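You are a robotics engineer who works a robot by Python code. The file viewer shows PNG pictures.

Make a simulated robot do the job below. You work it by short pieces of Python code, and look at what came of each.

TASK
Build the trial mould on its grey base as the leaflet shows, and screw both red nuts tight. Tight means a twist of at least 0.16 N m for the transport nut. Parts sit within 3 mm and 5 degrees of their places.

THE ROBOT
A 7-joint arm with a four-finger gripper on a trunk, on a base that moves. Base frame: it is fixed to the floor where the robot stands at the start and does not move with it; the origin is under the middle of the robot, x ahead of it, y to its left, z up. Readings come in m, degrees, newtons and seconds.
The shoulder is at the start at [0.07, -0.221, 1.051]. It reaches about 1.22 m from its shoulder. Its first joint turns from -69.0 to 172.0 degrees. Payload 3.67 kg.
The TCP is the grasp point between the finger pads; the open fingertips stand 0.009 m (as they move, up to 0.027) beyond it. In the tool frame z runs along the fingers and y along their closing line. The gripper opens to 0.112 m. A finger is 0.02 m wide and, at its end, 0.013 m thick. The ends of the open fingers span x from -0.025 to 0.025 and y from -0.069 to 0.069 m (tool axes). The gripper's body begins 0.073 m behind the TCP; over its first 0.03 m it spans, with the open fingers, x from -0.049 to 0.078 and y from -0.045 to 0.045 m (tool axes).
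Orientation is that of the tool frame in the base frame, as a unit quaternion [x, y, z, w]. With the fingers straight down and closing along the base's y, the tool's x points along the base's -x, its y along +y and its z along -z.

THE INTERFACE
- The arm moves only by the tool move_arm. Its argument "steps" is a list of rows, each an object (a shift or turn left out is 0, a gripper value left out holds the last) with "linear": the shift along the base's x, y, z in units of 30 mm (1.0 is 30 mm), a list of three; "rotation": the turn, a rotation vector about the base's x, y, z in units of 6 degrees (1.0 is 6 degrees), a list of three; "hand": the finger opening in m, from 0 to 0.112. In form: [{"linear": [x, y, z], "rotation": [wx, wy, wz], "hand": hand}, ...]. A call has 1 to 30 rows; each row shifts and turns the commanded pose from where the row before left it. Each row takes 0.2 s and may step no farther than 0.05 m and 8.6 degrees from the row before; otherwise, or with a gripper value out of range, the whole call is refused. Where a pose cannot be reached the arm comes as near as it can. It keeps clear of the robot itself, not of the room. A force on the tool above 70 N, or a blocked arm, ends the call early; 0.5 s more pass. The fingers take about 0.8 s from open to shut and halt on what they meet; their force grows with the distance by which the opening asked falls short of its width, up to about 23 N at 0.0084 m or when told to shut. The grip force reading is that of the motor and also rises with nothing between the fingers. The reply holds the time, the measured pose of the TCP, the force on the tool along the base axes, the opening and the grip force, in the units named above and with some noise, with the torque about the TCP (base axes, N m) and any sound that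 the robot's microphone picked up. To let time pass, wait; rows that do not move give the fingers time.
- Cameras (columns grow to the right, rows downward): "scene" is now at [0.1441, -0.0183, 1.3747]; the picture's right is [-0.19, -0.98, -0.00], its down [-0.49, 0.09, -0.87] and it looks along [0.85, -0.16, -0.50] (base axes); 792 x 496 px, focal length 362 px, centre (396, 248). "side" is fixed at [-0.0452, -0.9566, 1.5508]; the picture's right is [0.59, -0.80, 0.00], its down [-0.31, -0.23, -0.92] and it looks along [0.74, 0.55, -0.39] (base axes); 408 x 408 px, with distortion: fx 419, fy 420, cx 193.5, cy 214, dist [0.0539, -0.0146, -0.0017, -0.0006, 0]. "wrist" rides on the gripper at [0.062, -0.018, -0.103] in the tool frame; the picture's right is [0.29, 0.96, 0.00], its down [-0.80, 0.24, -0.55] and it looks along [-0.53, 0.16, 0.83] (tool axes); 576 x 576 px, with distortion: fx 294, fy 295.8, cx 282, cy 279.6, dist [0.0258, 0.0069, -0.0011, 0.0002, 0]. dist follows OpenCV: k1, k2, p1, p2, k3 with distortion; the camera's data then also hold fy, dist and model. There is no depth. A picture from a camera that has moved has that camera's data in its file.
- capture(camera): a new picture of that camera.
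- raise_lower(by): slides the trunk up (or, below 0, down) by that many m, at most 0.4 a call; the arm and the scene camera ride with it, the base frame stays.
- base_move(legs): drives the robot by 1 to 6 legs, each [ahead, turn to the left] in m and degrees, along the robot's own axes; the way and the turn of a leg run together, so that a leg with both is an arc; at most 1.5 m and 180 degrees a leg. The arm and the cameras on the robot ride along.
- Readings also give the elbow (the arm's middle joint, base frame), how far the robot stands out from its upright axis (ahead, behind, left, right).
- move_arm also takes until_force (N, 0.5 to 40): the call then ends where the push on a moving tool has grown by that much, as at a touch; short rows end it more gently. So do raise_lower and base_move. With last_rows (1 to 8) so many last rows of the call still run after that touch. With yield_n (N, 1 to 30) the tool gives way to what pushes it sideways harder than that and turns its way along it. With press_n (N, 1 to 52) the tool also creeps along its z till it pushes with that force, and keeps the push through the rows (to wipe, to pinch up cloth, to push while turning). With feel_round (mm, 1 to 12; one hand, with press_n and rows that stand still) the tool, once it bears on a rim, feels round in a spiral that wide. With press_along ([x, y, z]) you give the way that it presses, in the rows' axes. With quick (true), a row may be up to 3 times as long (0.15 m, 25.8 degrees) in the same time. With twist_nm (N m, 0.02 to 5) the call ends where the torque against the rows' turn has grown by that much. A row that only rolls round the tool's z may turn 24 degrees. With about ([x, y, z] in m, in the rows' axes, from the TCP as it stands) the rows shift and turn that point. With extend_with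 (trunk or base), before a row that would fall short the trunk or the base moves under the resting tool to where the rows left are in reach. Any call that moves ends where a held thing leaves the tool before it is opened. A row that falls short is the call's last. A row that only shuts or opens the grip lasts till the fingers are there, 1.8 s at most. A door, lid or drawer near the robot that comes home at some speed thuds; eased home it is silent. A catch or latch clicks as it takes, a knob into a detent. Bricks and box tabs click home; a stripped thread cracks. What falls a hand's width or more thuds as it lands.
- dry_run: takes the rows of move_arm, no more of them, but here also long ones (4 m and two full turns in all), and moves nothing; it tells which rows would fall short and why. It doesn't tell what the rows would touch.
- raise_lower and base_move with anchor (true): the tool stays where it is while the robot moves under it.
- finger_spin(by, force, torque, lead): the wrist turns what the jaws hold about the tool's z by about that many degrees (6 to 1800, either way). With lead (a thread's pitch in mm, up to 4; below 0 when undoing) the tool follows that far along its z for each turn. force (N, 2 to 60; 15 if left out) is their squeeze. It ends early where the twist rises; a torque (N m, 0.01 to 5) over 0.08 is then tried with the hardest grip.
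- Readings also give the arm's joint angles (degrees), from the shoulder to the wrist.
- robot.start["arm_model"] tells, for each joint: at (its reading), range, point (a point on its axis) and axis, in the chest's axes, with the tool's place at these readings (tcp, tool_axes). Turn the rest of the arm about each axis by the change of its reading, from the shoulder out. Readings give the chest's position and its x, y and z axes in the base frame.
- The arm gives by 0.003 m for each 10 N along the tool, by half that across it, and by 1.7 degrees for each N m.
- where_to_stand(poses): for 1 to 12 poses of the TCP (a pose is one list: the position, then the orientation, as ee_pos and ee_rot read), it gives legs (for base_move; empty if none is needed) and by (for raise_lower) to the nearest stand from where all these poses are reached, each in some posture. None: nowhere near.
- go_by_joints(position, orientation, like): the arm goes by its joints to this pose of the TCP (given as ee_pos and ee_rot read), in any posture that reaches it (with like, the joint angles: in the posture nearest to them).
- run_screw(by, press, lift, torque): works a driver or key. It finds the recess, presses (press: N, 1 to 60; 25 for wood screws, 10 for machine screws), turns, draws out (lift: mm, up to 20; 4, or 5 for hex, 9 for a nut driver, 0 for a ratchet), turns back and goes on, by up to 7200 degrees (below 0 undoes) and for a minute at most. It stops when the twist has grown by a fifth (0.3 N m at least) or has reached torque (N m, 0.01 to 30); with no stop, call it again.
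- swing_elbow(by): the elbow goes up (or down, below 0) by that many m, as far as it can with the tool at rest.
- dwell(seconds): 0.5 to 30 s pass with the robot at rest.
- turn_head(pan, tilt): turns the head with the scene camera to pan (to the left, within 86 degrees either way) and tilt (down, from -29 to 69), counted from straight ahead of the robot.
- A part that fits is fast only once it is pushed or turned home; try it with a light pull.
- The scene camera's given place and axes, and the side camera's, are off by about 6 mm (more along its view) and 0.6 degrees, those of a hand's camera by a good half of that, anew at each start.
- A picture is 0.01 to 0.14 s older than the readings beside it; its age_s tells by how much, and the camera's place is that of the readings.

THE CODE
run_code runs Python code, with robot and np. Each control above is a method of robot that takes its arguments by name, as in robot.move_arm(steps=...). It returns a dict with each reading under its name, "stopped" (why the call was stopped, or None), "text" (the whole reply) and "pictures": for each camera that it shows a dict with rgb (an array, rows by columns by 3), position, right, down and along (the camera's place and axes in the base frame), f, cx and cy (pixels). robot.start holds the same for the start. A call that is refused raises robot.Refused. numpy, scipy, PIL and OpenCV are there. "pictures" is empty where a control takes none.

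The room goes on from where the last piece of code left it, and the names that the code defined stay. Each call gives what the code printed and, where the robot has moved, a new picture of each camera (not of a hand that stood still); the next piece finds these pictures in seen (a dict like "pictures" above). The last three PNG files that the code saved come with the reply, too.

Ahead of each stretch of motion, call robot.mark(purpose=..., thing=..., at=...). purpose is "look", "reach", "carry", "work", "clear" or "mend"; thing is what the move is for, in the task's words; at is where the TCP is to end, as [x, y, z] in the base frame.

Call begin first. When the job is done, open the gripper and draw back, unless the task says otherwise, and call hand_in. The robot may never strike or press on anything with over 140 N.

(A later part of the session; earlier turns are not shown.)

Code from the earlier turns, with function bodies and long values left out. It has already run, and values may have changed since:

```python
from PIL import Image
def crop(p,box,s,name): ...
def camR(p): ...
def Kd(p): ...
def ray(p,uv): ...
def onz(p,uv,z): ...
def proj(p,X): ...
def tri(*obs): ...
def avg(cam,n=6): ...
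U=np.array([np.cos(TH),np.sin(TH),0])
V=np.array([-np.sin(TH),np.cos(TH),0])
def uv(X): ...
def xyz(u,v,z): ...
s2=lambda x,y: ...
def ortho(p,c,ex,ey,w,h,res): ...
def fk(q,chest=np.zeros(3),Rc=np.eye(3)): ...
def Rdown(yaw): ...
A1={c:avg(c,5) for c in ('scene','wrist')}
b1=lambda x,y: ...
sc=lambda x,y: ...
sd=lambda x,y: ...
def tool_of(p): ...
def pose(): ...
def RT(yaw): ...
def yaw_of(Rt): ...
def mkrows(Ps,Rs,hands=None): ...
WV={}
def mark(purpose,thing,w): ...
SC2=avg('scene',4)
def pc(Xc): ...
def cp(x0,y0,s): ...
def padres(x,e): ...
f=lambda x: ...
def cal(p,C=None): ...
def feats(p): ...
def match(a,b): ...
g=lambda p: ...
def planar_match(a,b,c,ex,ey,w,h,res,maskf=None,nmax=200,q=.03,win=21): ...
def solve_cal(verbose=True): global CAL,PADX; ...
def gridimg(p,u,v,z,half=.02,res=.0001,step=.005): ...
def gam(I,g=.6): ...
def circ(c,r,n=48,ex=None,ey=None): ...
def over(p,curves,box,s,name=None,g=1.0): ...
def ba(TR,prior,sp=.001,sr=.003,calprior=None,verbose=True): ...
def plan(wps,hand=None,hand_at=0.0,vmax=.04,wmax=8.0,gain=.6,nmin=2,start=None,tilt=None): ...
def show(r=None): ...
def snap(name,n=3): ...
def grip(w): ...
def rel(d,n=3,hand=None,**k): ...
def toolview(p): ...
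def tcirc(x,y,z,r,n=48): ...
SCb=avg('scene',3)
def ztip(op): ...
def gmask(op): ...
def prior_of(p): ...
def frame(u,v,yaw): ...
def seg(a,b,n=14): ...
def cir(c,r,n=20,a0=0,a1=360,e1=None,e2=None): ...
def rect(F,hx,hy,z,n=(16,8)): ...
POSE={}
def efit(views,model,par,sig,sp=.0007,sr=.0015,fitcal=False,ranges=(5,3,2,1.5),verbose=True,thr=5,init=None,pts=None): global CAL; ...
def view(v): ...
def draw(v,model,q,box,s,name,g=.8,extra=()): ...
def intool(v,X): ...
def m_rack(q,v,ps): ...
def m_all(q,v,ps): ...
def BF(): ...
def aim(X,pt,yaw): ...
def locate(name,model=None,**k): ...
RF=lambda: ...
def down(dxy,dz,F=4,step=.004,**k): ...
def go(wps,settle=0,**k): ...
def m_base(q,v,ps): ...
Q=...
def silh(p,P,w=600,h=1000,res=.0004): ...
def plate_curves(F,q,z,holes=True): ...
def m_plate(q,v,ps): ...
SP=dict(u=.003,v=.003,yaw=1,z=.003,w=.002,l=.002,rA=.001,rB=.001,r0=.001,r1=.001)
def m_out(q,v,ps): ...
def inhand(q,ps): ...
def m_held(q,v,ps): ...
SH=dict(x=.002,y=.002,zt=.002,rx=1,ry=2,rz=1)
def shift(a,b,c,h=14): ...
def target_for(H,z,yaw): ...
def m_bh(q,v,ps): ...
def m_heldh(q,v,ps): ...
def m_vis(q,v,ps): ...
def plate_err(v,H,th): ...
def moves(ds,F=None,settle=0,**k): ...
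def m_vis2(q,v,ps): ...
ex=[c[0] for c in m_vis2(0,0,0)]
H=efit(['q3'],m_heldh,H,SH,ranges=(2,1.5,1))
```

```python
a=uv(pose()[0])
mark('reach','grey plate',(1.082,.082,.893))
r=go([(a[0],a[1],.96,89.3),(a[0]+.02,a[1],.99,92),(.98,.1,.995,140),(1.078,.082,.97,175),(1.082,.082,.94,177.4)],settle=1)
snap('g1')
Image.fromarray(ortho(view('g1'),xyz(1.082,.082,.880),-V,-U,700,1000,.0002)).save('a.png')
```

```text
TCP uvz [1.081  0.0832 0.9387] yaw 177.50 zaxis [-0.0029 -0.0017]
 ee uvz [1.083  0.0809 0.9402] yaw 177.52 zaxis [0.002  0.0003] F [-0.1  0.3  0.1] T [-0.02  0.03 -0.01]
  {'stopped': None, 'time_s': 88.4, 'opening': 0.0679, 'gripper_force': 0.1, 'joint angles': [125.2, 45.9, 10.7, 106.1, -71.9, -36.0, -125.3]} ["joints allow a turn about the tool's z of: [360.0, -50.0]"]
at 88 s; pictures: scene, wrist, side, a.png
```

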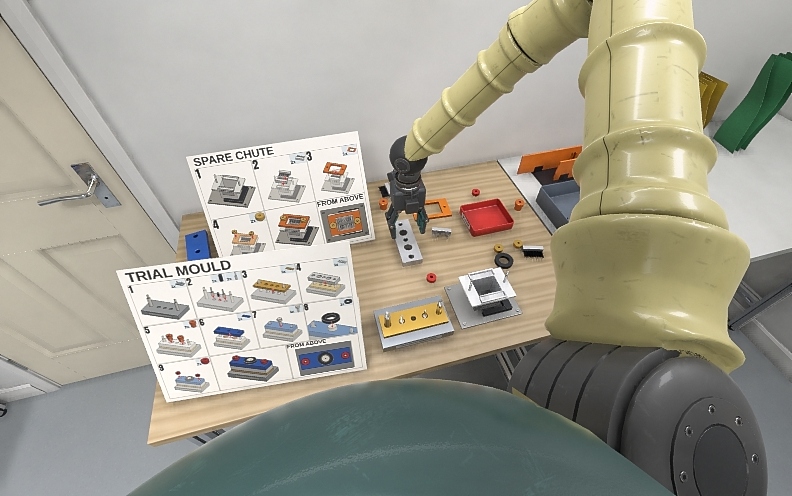

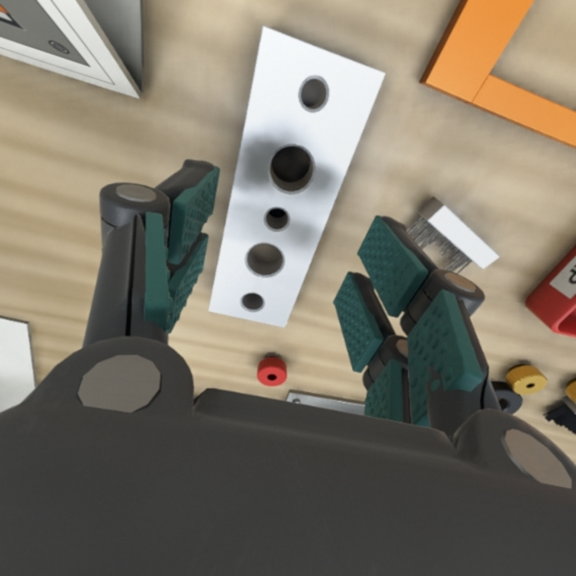

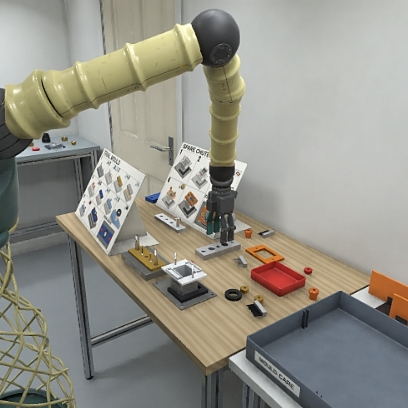

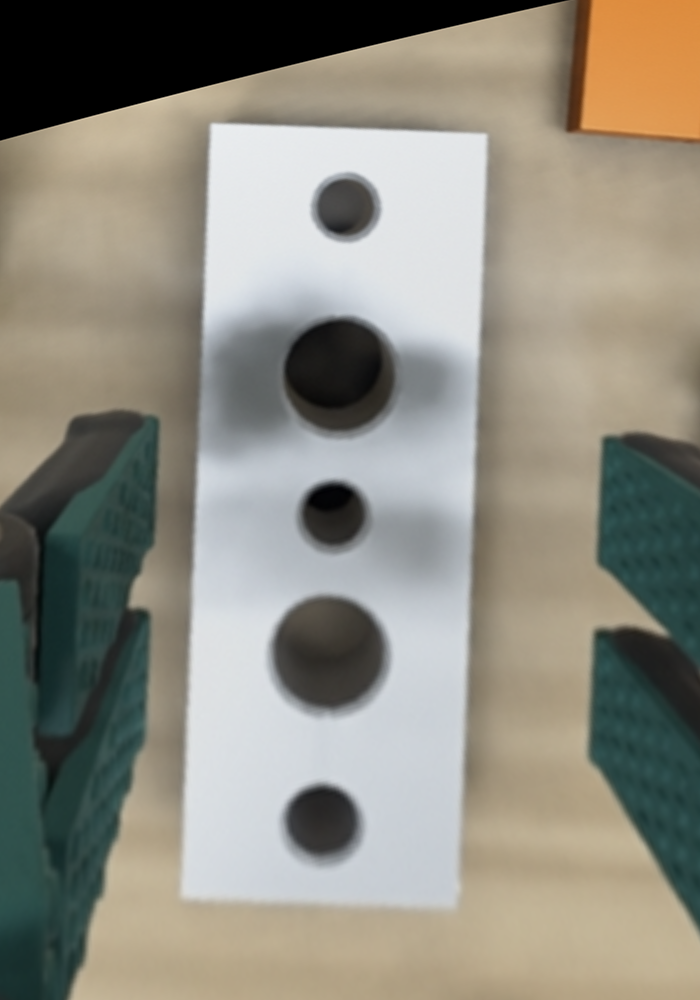

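```python
SCg=avg('scene',4)
PG=dict(u=1.079,v=.0852,yaw=-92.2,z=.880,w=.0277,l=.0775,pp=Q['pp'],hp=Q['hp'],rA=.007,rB=.0084,r0=.0075,r1=.0122)
PG=efit(['g1'],m_plate,PG,SP,ranges=(2,1.5,1))
w=(PG['u'],PG['v'],PG['z']+.0125,PG['yaw']-90+360)
r=go([(w[0],w[1],w[2]+.02,w[3]),w],start=POSE['g1'],vmax=.014,settle=1)
snap('g2');efit(['g2'],m_plate,PG,{},sp=.001,ranges=(3,2,1));e=intool('g2',xyz(PG['u'],PG['v'],PG['z']));print(e)
assert r['stopped'] is None and abs(e[1])<.003
r=grip(0.0);snap('g3')
H=dict(PG);H.update(x=e[0],y=0,zt=e[2],rx=0,ry=0,rz=0)
H=efit(['g3'],m_heldh,H,SH,ranges=(3,2,1))
draw('g3',m_heldh,H,(130,0,480,420),3,'a.png');
```

```text
{'u': (1.07888, 0.00069), 'v': (0.0852, 0.00069), 'yaw': (-92.25102, 0.09034), 'z': (0.87872, 0.00069), 'w': (0.02801, 4e-05), 'l': (0.07785, 6e-05), 'rA': (0.00702, 3e-05), 'rB': (0.00722, 6e-05), 'r0': (0.00637, 5e-05), 'r1': (0.01125, 3e-05)}
g1 [1.082  0.0821 0.9395] yaw 177.51 [ 0.0008 -0.0003] d [0.     0.     0.0001] n 157 med 0.08
TCP uvz [1.0772 0.0861 0.8912] yaw 177.48 zaxis [-0.0014 -0.0016]
 ee uvz [1.0791 0.0848 0.8904] yaw 177.41 zaxis [0.002  0.0003] F [-0.3  0.4 -0.3] T [-0.02  0.    0.  ]
  {'stopped': None, 'time_s': 90.0, 'opening': 0.0679, 'gripper_force': 0.0, 'joint angles': [119.4, 44.3, 11.5, 104.2, -74.1, -32.0, -122.8]} ["joints allow a turn about the tool's z of: [360.0, -50.0]"]
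{}
g2 [1.0782 0.0857 0.8915] yaw 177.43 [ 0.0003 -0.0001] d [0.0001 0.0002 0.0007] n 134 med 0.13
[0.0007 0.0004 0.0128]
TCP uvz [1.077  0.0857 0.8915] yaw 177.56 zaxis [-0.0024 -0.0015]
 ee uvz [1.0789 0.0844 0.8907] yaw 177.52 zaxis [0. 0.] F [ 0.6 -1.6  2. ] T [-0.23  0.24  0.06]
  {'stopped': None, 'time_s': 91.0, 'opening': 0.0558, 'gripper_force': 23.2, 'joint angles': [119.4, 44.4, 11.6, 104.3, -74.0, -32.1, -122.9]} ['mean force: [-0.34, -0.79, 1.27]', "joints allow a turn about the tool's z of: [360.0, -50.0]"]
{'x': (7e-05, 2e-05), 'y': (-7e-05, 2e-05), 'zt': (0.01291, 4e-05), 'rx': (-0.34716, 0.20461), 'ry': (-0.05731, 0.0566), 'rz': (0.06336, 0.02454)}
g3 [1.0779 0.0851 0.8911] yaw 177.54 [-0.0012 -0.0007] d [ 0. -0.  0.] n 154 med 0.15
at 91 s; pictures: scene, wrist, side, a.png
```

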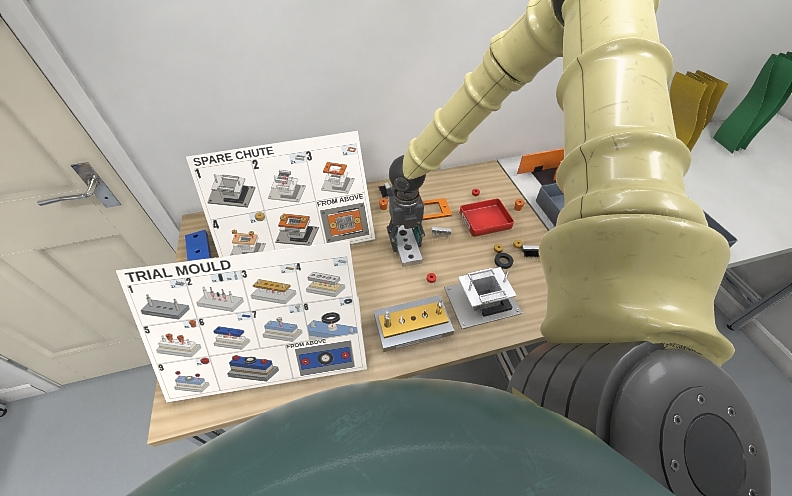

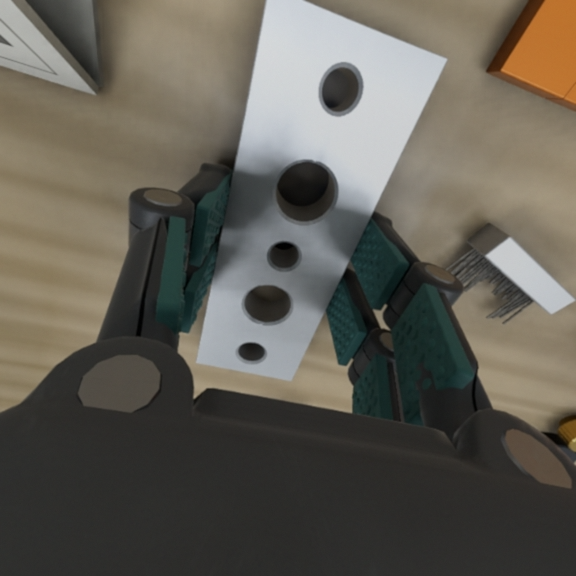

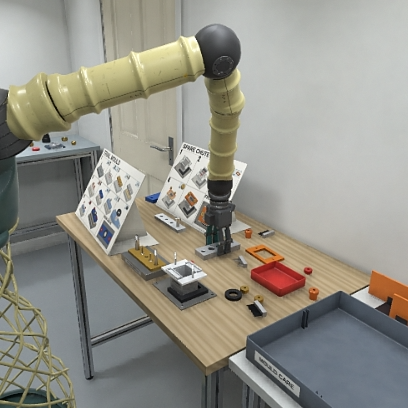

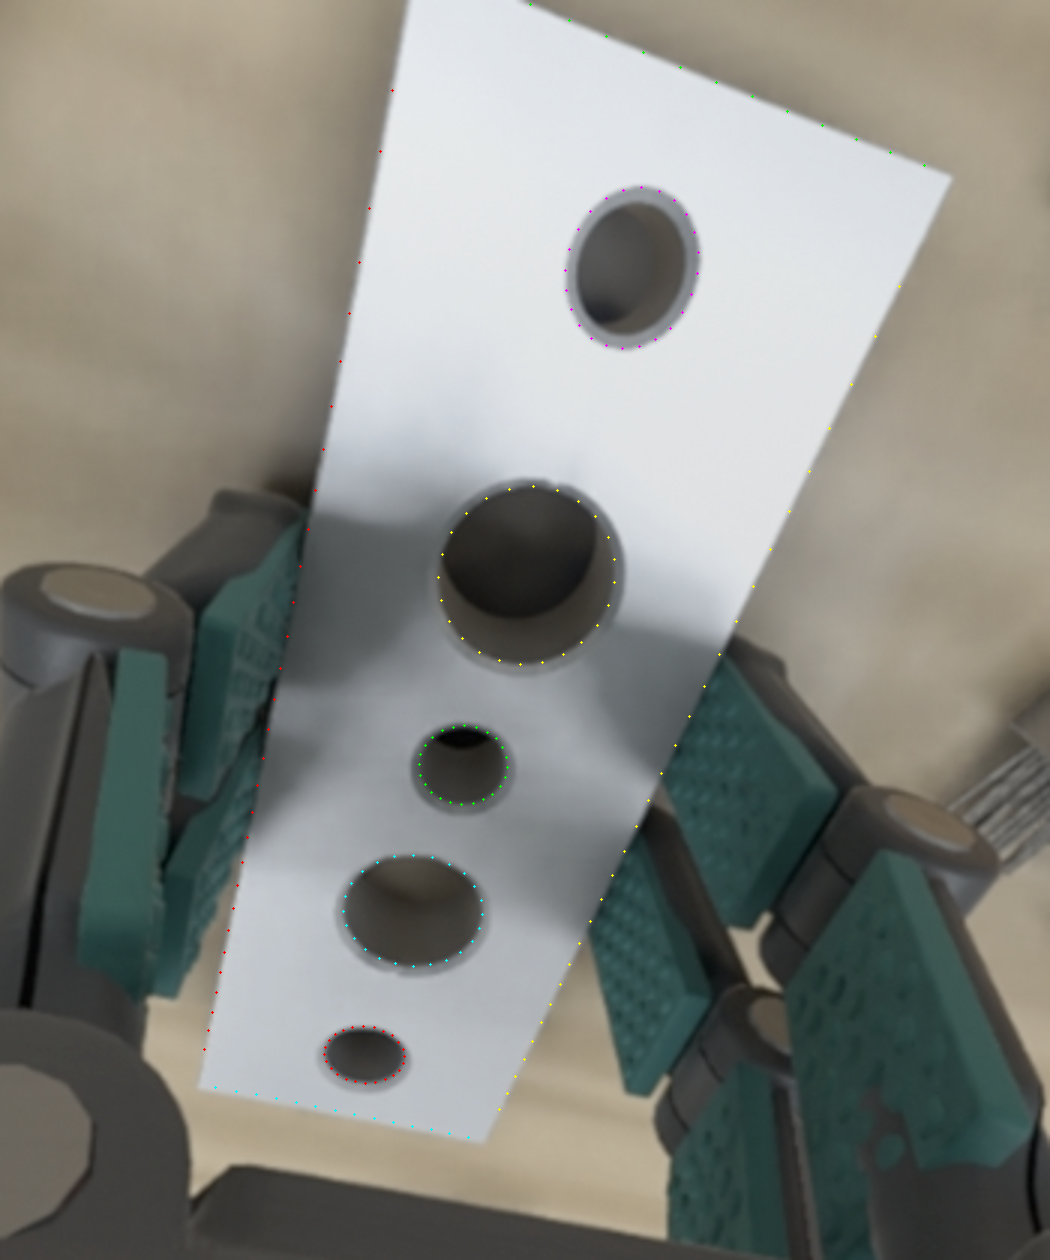

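```python
H.update(rB=None,r0=None,r1=None,l=.0776)
H=efit(['g3'],m_heldh,H,{**SH,'w':.001},ranges=(1.5,1))
w=target_for(H,Q['pz']+.02+.008,90);print(w);a=uv(POSE['g2'][0])
mark('carry','grey plate',(w[0],w[1],.926))
r=go([(a[0],a[1],.925,177.5),(a[0]-.025,a[1]+.003,.985,170),(.96,.115,1.01,120),(.87,w[1],1.005,92),(w[0]+.006,w[1],.997,w[3]),w],start=POSE['g2'],vmax=.028,settle=3)
snap('q4')
H=efit(['q4'],m_heldh,H,SH,ranges=(2,1.5,1))
efit(['q4'],m_vis,Q,{},sp=.001,ranges=(3,2,1.5,1),thr=2.5)
e=plate_err('q4',H,.02)
ex=[c[0] for c in m_vis(0,0,0)]
draw('q4',m_heldh,H,(180,0,460,200),5,'a.png',extra=ex);
```

```text
{'x': (8e-05, 3e-05), 'y': (-0.00013, 4e-05), 'zt': (0.01163, 0.0001), 'rx': (0.00364, 0.23672), 'ry': (-0.01107, 0.07513), 'rz': (-0.02581, 0.04228), 'w': (0.02766, 4e-05)}
g3 [1.0779 0.0851 0.8911] yaw 177.54 [-0.0012 -0.0007] d [-0.  0.  0.] n 70 med 0.07
(np.float64(0.8275019599451393), np.float64(0.14139516908595495), np.float64(0.9861757502932026), np.float64(89.19941154487603))
TCP uvz [0.8287 0.1421 0.9856] yaw 89.49 zaxis [0.0008 0.0026]
 ee uvz [0.8293 0.139  0.9861] yaw 89.54 zaxis [0.0028 0.0004] F [ 0.3 -0.5 -4.9] T [ 0.04 -0.01  0.02]
  {'stopped': None, 'time_s': 95.3, 'opening': 0.0558, 'gripper_force': 23.2, 'joint angles': [131.0, -1.2, -16.5, 141.0, -56.5, 15.8, -25.3]} ['mean force: [-0.13, -0.07, -3.94]', "joints allow a turn about the tool's z of: [350.0, -70.0]"]
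{'x': (-2e-05, 3e-05), 'y': (-0.00025, 5e-05), 'zt': (0.01116, 0.0001), 'rx': (0.73918, 0.28722), 'ry': (0.27385, 0.06673), 'rz': (-0.07611, 0.0441)}
q4 [0.829  0.1406 0.9858] yaw 89.51 [0.0018 0.0015] d [0. 0. 0.] n 68 med 0.15
{}
q4 [0.8288 0.1401 0.9835] yaw 89.58 [0.0007 0.0017] d [-0.0002 -0.0005 -0.0024] n 36 med 0.09
near hole [ 0.0021 -0.0012  0.07  ] far hole [ 0.0012 -0.0012  0.0696] normal [-0.0135  0.0032  0.9999]
at 95 s; pictures: scene, wrist, side, a.png
```

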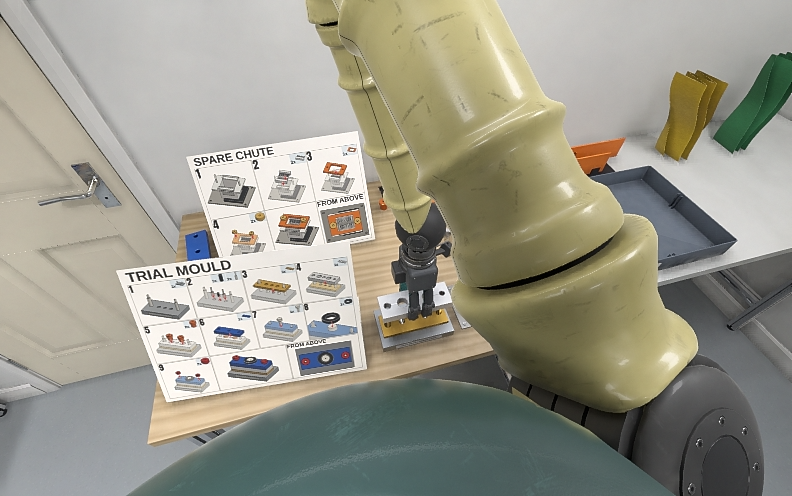

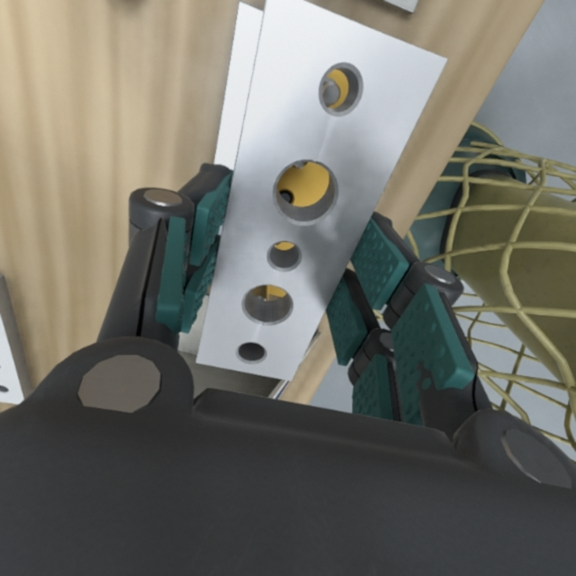

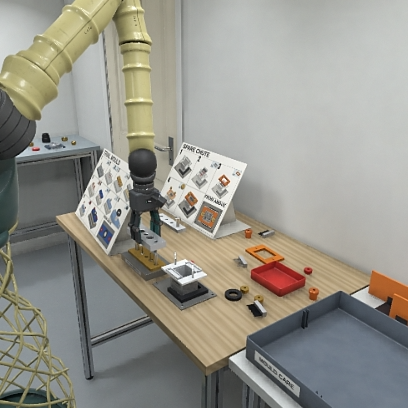

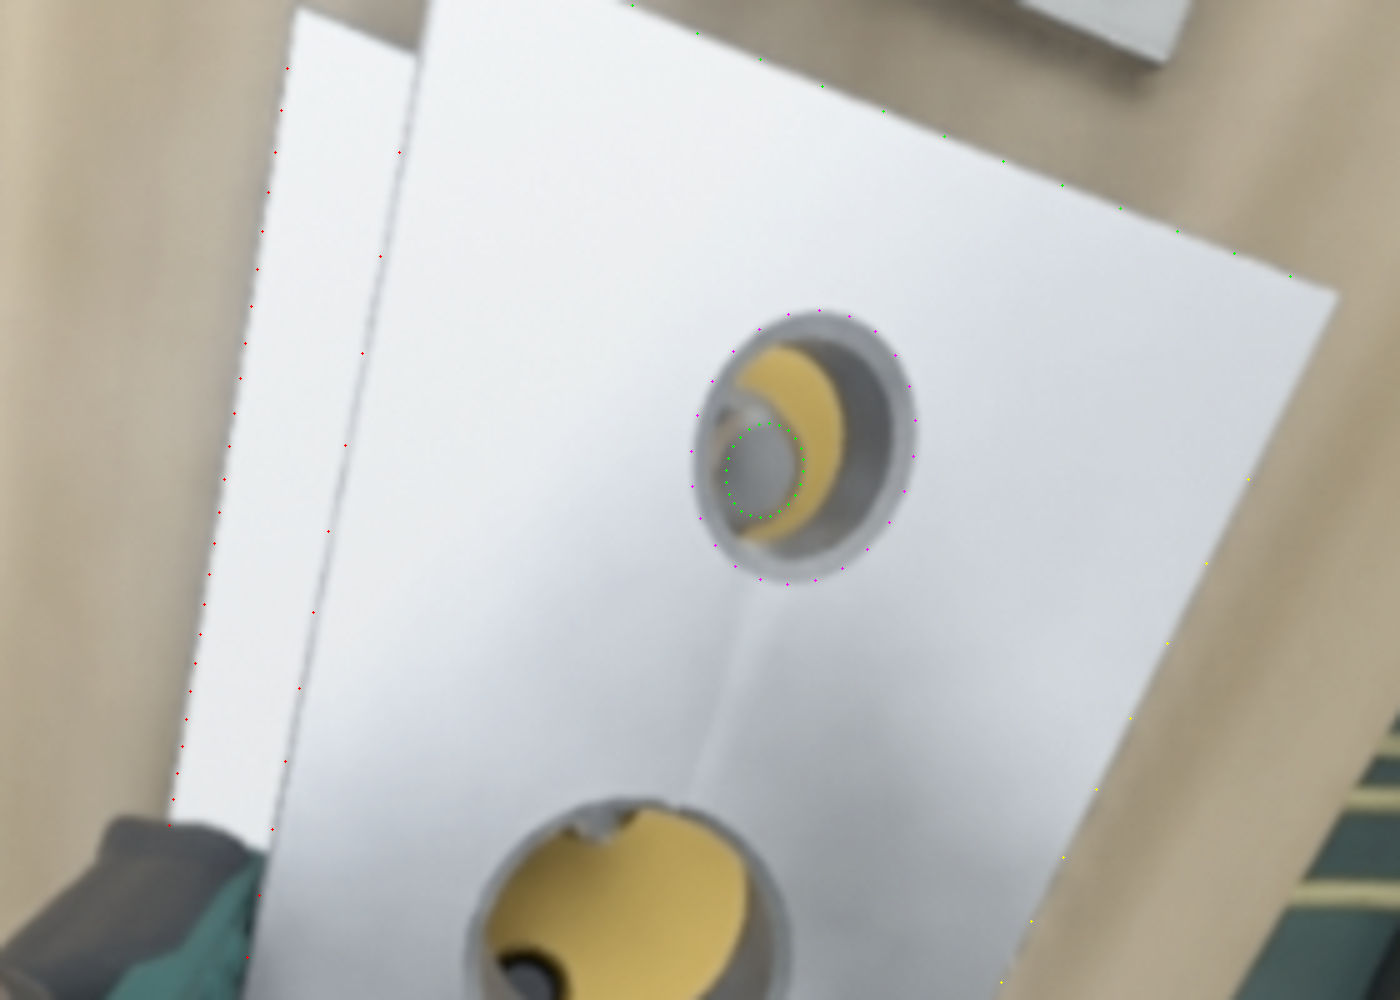

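```python
H.update(x=.00005,y=-.00013,zt=.0116,rx=0,ry=0,rz=-.03)
r=moves([(-.0008,.0007,-.002,-.2),(-.0004,.0003,-.003,-.1),(0,0,-.004),(0,0,-.005),(0,0,-.004)],F=6,settle=2)
snap('q5')
def m_vis3(q,v,ps):
    F=BF();return [seg(F(Q['bw'],-Q['bl'],Q['bz']),F(Q['bw'],-.01,Q['bz']),24),seg(F(Q['bw'],-Q['bl'],Q['bz']),F(Q['bw']-.009,-Q['bl'],Q['bz']),10),cir(F(0,-Q['pp'],Q['pz']),Q['sr'],24)]
efit(['q5'],m_vis3,Q,{},sp=.001,ranges=(3,2,1,1),thr=2.5)
e=plate_err('q5',H,.02)
draw('q5',m_heldh,H,(180,0,460,200),5,'a.png',extra=[c[0] for c in m_vis3(0,0,0)]);
```

```text
TCP uvz [0.8274 0.144  0.9678] yaw 89.00 zaxis [-0.0013  0.0025]
 ee uvz [0.8268 0.1406 0.9692] yaw 88.96 zaxis [0.0028 0.0004] F [ 0.7 -0.3 -4. ] T [0.01 0.   0.  ]
  {'stopped': None, 'time_s': 96.9, 'opening': 0.0558, 'gripper_force': 22.9, 'joint angles': [127.9, -2.7, -16.7, 140.2, -54.3, 18.3, -25.8]} ['mean force: [0.54, -0.14, -4.11]', "joints allow a turn about the tool's z of: [350.0, -60.0]"]
{}
q5 [0.8277 0.1421 0.9679] yaw 89.07 [0.0006 0.0013] d [ 0.0006 -0.0002 -0.0005] n 47 med 0.06
near hole [0.0001 0.0008 0.0537] far hole [0.0003 0.0008 0.0539] normal [-0.0006 -0.0013  1.    ]
at 97 s; pictures: scene, wrist, side, a.png
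```

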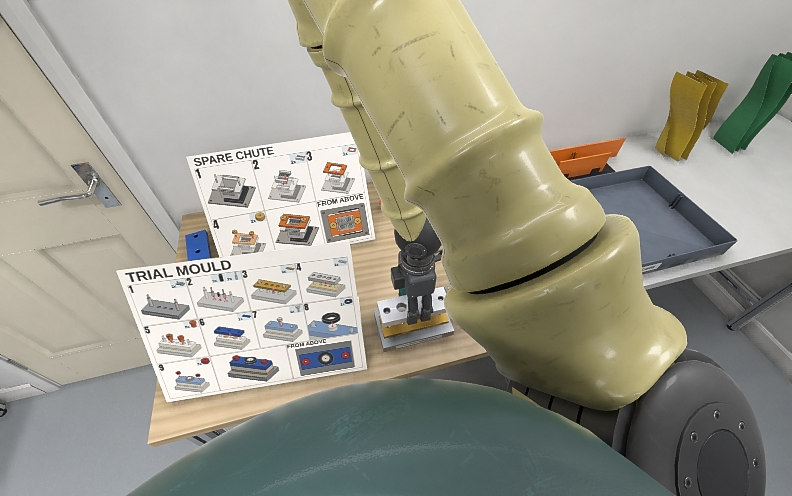

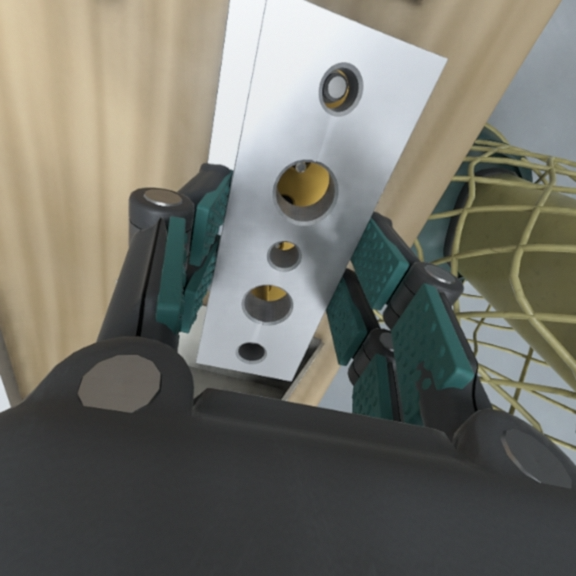

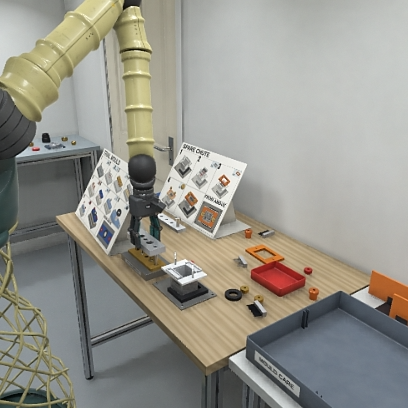

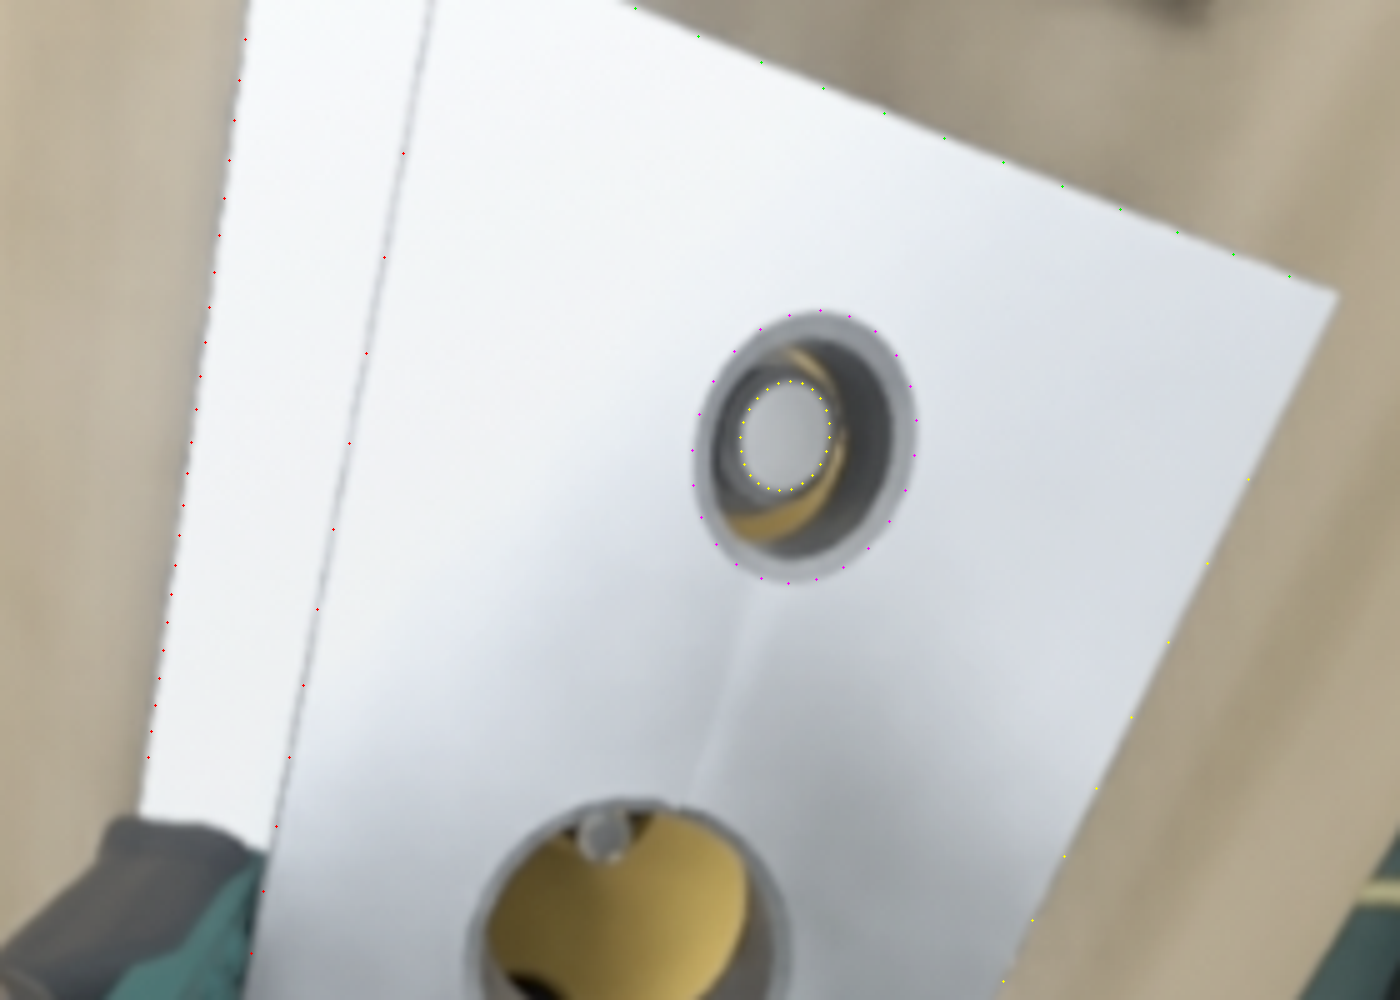

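```python
r=moves([(-.0002,-.0007,-.002)]+[(0,0,-.005)]*8+[(0,0,-.002),(0,0,-.0015)],F=9)
snap('q6')
def m_vis4(q,v,ps):
    F=BF();return [seg(F(s*Q['bw'],-Q['bl'],Q['bz']),F(s*Q['bw'],-.02,Q['bz']),24) for s in(-1,1)]+[seg(F(Q['bw'],-Q['bl'],Q['bz']),F(-Q['bw'],-Q['bl'],Q['bz']),16),cir(F(0,-Q['pp'],Q['pz']),Q['sr'],24)]
efit(['q6'],m_vis3,Q,{},sp=.001,ranges=(4,2,1,1),thr=2.5)
e=plate_err('q6',H,.02)
draw('q6',m_heldh,H,(150,0,500,420),3,'a.png',extra=[c[0] for c in m_vis4(0,0,0)]);
```

```text
TCP uvz [0.8271 0.1426 0.9256] yaw 89.01 zaxis [0.0022 0.002 ]
 ee uvz [0.826  0.1414 0.9244] yaw 88.96 zaxis [0.0028 0.0004] F [-0.6  1.7  0.4] T [-0.3   0.12  0.03]
  {'stopped': None, 'time_s': 99.3, 'opening': 0.0558, 'gripper_force': 22.5, 'joint angles': [120.9, -5.1, -17.5, 137.7, -50.0, 23.2, -27.6]} ["joints allow a turn about the tool's z of: [350.0, -60.0]"]
{}
q6 [0.8271 0.1425 0.9259] yaw 89.02 [0.0029 0.001 ] d [0.0005 0.0005 0.0009] n 28 med 0.11
near hole [-0.0005  0.0012  0.0117] far hole [-0.0002  0.0012  0.0118] normal [-0.0029 -0.001   1.    ]
at 99 s; pictures: scene, wrist, side, a.png
```

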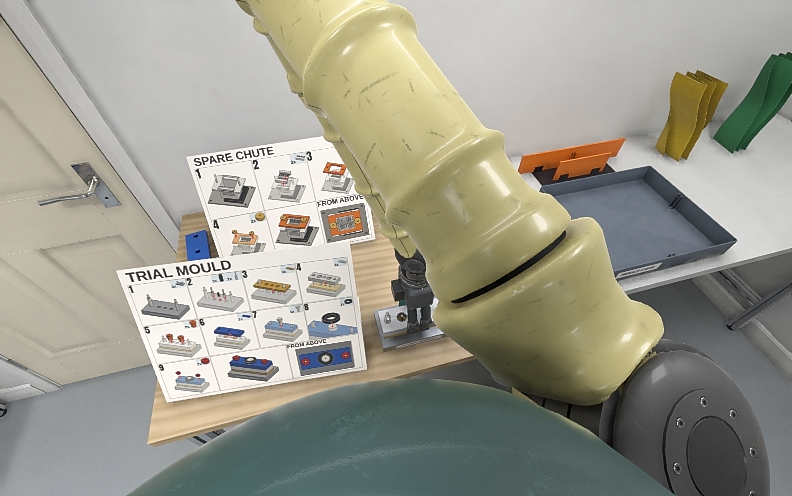

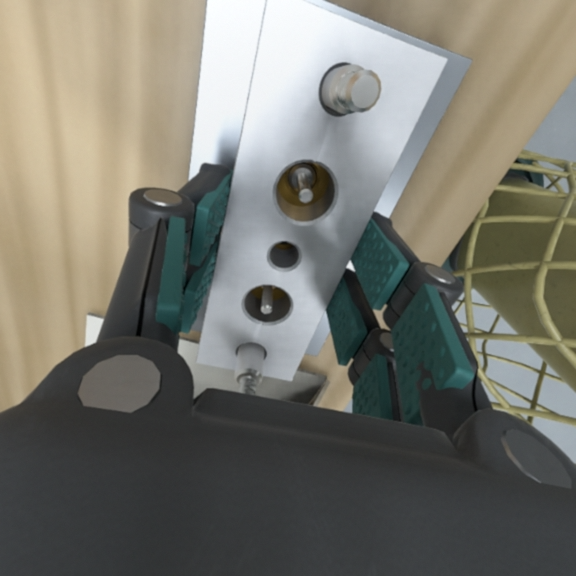

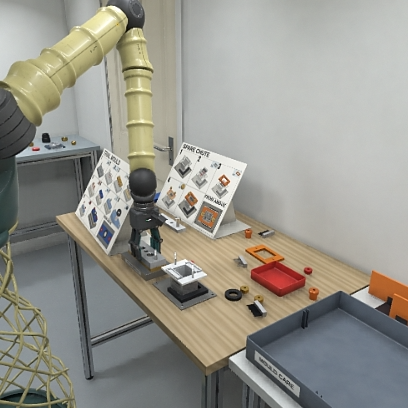

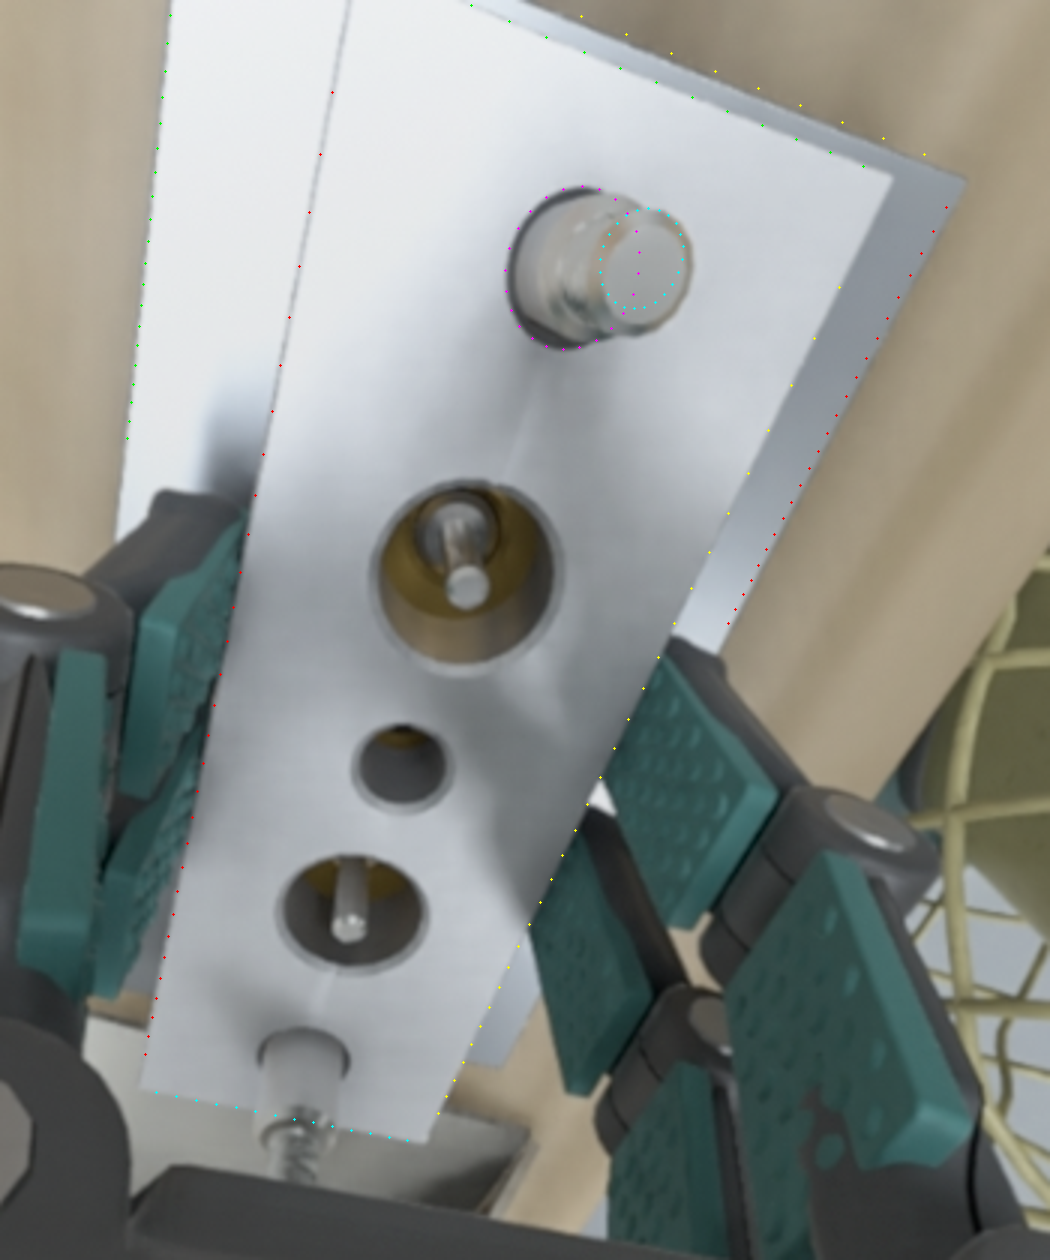

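```python
mark('clear','grey plate',(.828,.141,.99))
r=grip(.066);snap('q7')
def m_stack(q,v,ps): 
    F=frame(q['u'],q['v'],q['yaw']);return m_vis4(0,0,0)[:3]+rect(F,q['w'],q['l'],q['z'],(24,10))
G=efit(['q7'],m_stack,dict(u=Q['bu'],v=Q['bv'],yaw=Q['byaw'],z=.9135,w=.02766,l=.0776),dict(u=.002,v=.002,yaw=1,z=.003),sp=.001)
print('leaflet2 corner',uv(onz(view('g1'),(140,97),.862)),uv(onz(view('g3'),(99,94),.862)),uv(tri((view('g1'),(140,97)),(view('g3'),(99,94)))[0]))
print('foot edge',uv(onz(view('g1'),(143,10),.861)))
print('bush2',uv(onz(view('p1'),(20,227),.887)))
print('nut2',uv(tri((view('p1'),(198,156)),(view('p2'),(91.5,150)),(view('p6'),(110.5,146)))[0]))
print('nut1',tri((view('b1'),(148.5,265.5)),(view('b2'),(116.7,319.7)),(view('b5'),(59,147)),(view('b8'),(23,150.5))),)
print(uv(tri((view('b1'),(148.5,265.5)),(view('b2'),(116.7,319.7)),(view('b5'),(59,147)),(view('b8'),(23,150.5)))[0]))
SDq=avg('side',4)
Image.fromarray(np.hstack([gridimg(p,1.18,.1,.886,half=.16,res=.0005,step=.02) for p in (SC2,A1['scene'])])).save('a.png')
crop(SDq,(195,205,295,265),12,'b.png')
crop(WV['p1'],(0,170,130,290),8,'c.png')
```

```text
TCP uvz [0.8282 0.1418 0.9252] yaw 89.00 zaxis [0.0012 0.0001]
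 ee uvz [0.8279 0.1402 0.924 ] yaw 88.96 zaxis [ 0.0044 -0.0008] F [ 0.1 -0.1 -0.2] T [-0.02 -0.01 -0.02]
  {'stopped': None, 'time_s': 100.3, 'opening': 0.0662, 'gripper_force': 0.0, 'joint angles': [120.9, -5.2, -17.5, 137.7, -49.9, 23.2, -27.6]} ['mean force: [0.35, 0.08, -0.57]', "joints allow a turn about the tool's z of: [350.0, -60.0]"]
{'u': (0.82794, 9e-05), 'v': (0.14108, 5e-05), 'yaw': (-0.91589, 0.0736), 'z': (0.91338, 0.00014)}
q7 [0.8281 0.1417 0.9246] yaw 89.08 [0.0029 0.001 ] d [0.0001 0.0007 0.    ] n 93 med 0.10
leaflet2 corner [1.1175 0.1659 0.862 ] [1.1169 0.1646 0.862 ] [1.1157 0.1698 0.8516]
foot edge [1.1508 0.1638 0.861 ]
bush2 [ 1.1215 -0.2967  0.887 ]
nut2 [ 1.2186 -0.1946  0.8748]
nut1 (array([ 0.9092, -0.2459,  0.8746]), [0.0004, 0.0004, 0.0003, 0.0001])
[0.9403 0.0553 0.8746]
at 100 s; pictures: scene, wrist, side, a.png, b.png, c.png
```

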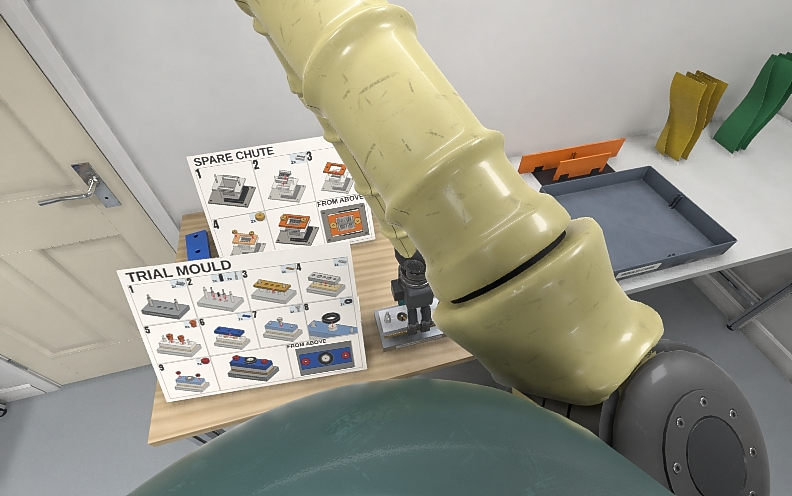

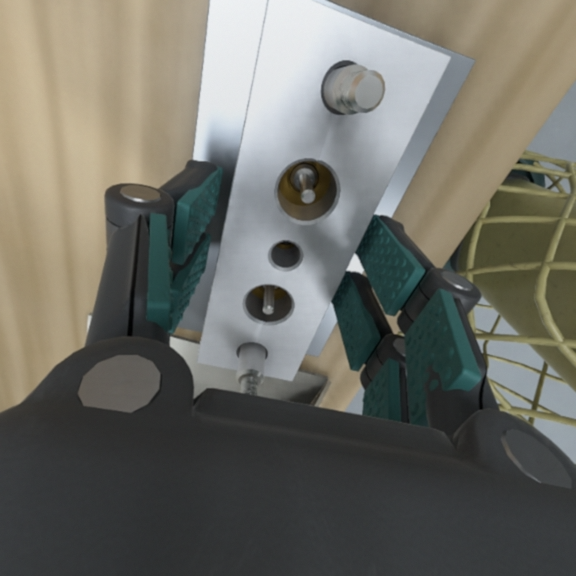

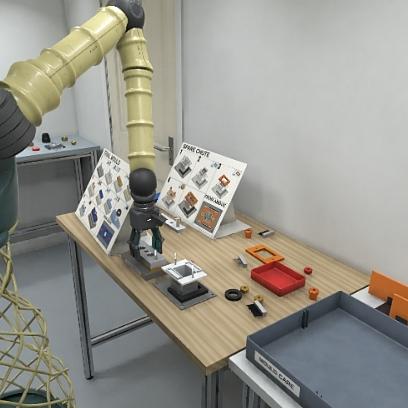

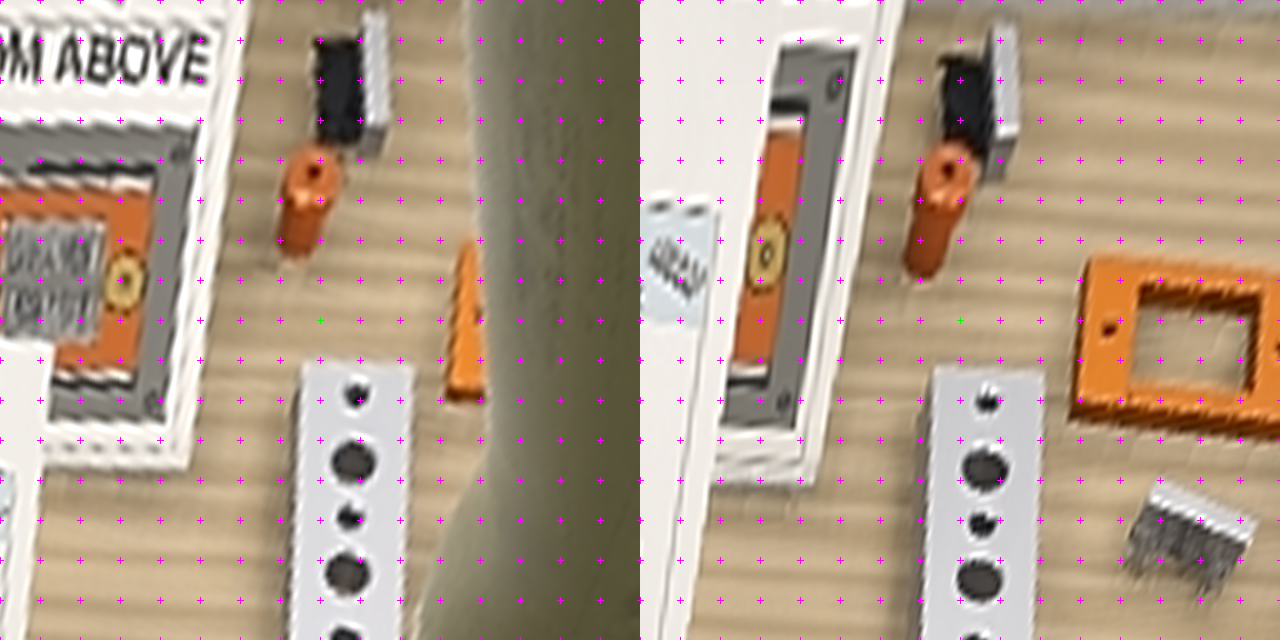

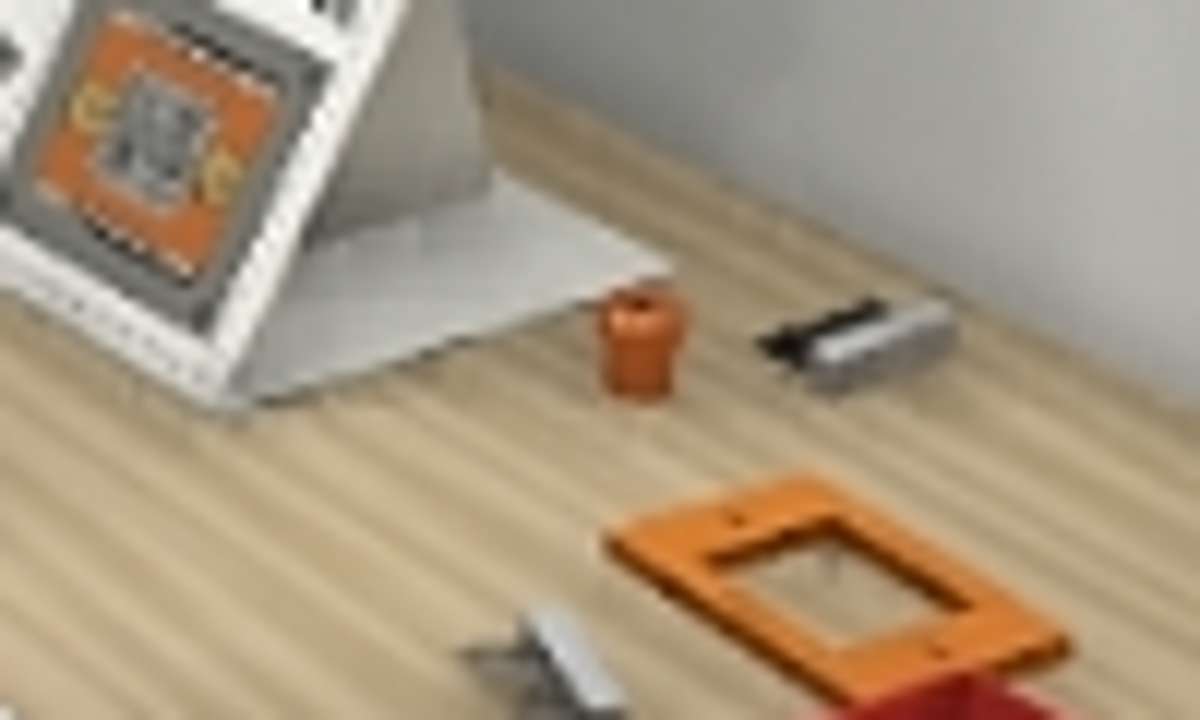

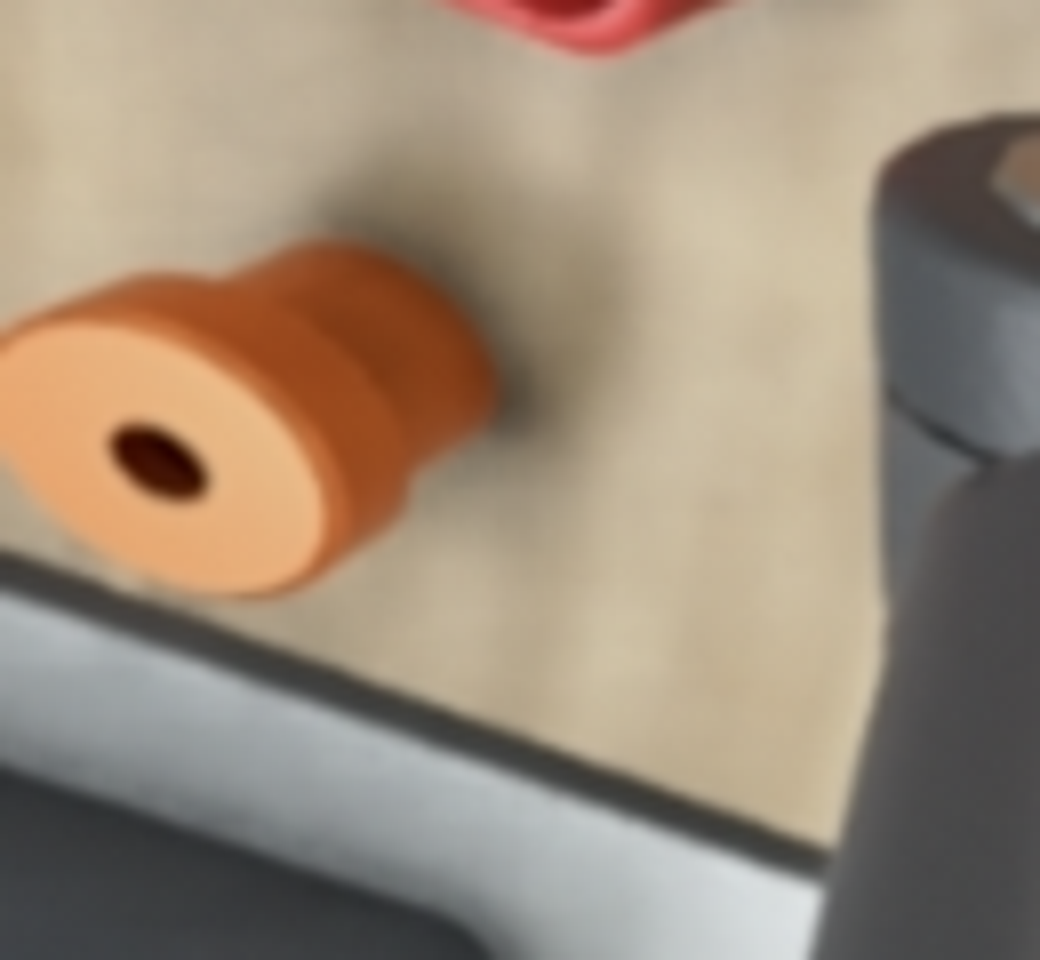

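```python
a=uv(POSE['q7'][0])
mark('reach','orange bush',(1.239,.106,.91))
r=go([(a[0],a[1],.965,89),(a[0]+.03,a[1]-.003,.995,89),(1.12,.085,.995,90),(1.239,.09,.955,90)],start=POSE['q7'],hand=.038,hand_at=.3,settle=1)
snap('o1')
Image.fromarray(gridimg(view('o1'),1.239,.106,.889,half=.08,res=.00016,step=.01)).save('a.png')
```

```text
TCP uvz [1.2376 0.0897 0.9524] yaw 89.85 zaxis [-0.004   0.0009]
 ee uvz [1.2375 0.0873 0.9519] yaw 89.86 zaxis [-0.0016  0.0012] F [0.5 0.1 0.7] T [ 0.02 -0.02 -0.03]
  {'stopped': None, 'time_s': 103.7, 'opening': 0.0381, 'gripper_force': 0.0, 'joint angles': [116.0, 37.6, 14.9, 81.5, -46.6, -42.5, -61.7]} ["joints allow a turn about the tool's z of: [300.0, -120.0]"]
at 104 s; pictures: scene, wrist, side, a.png
```

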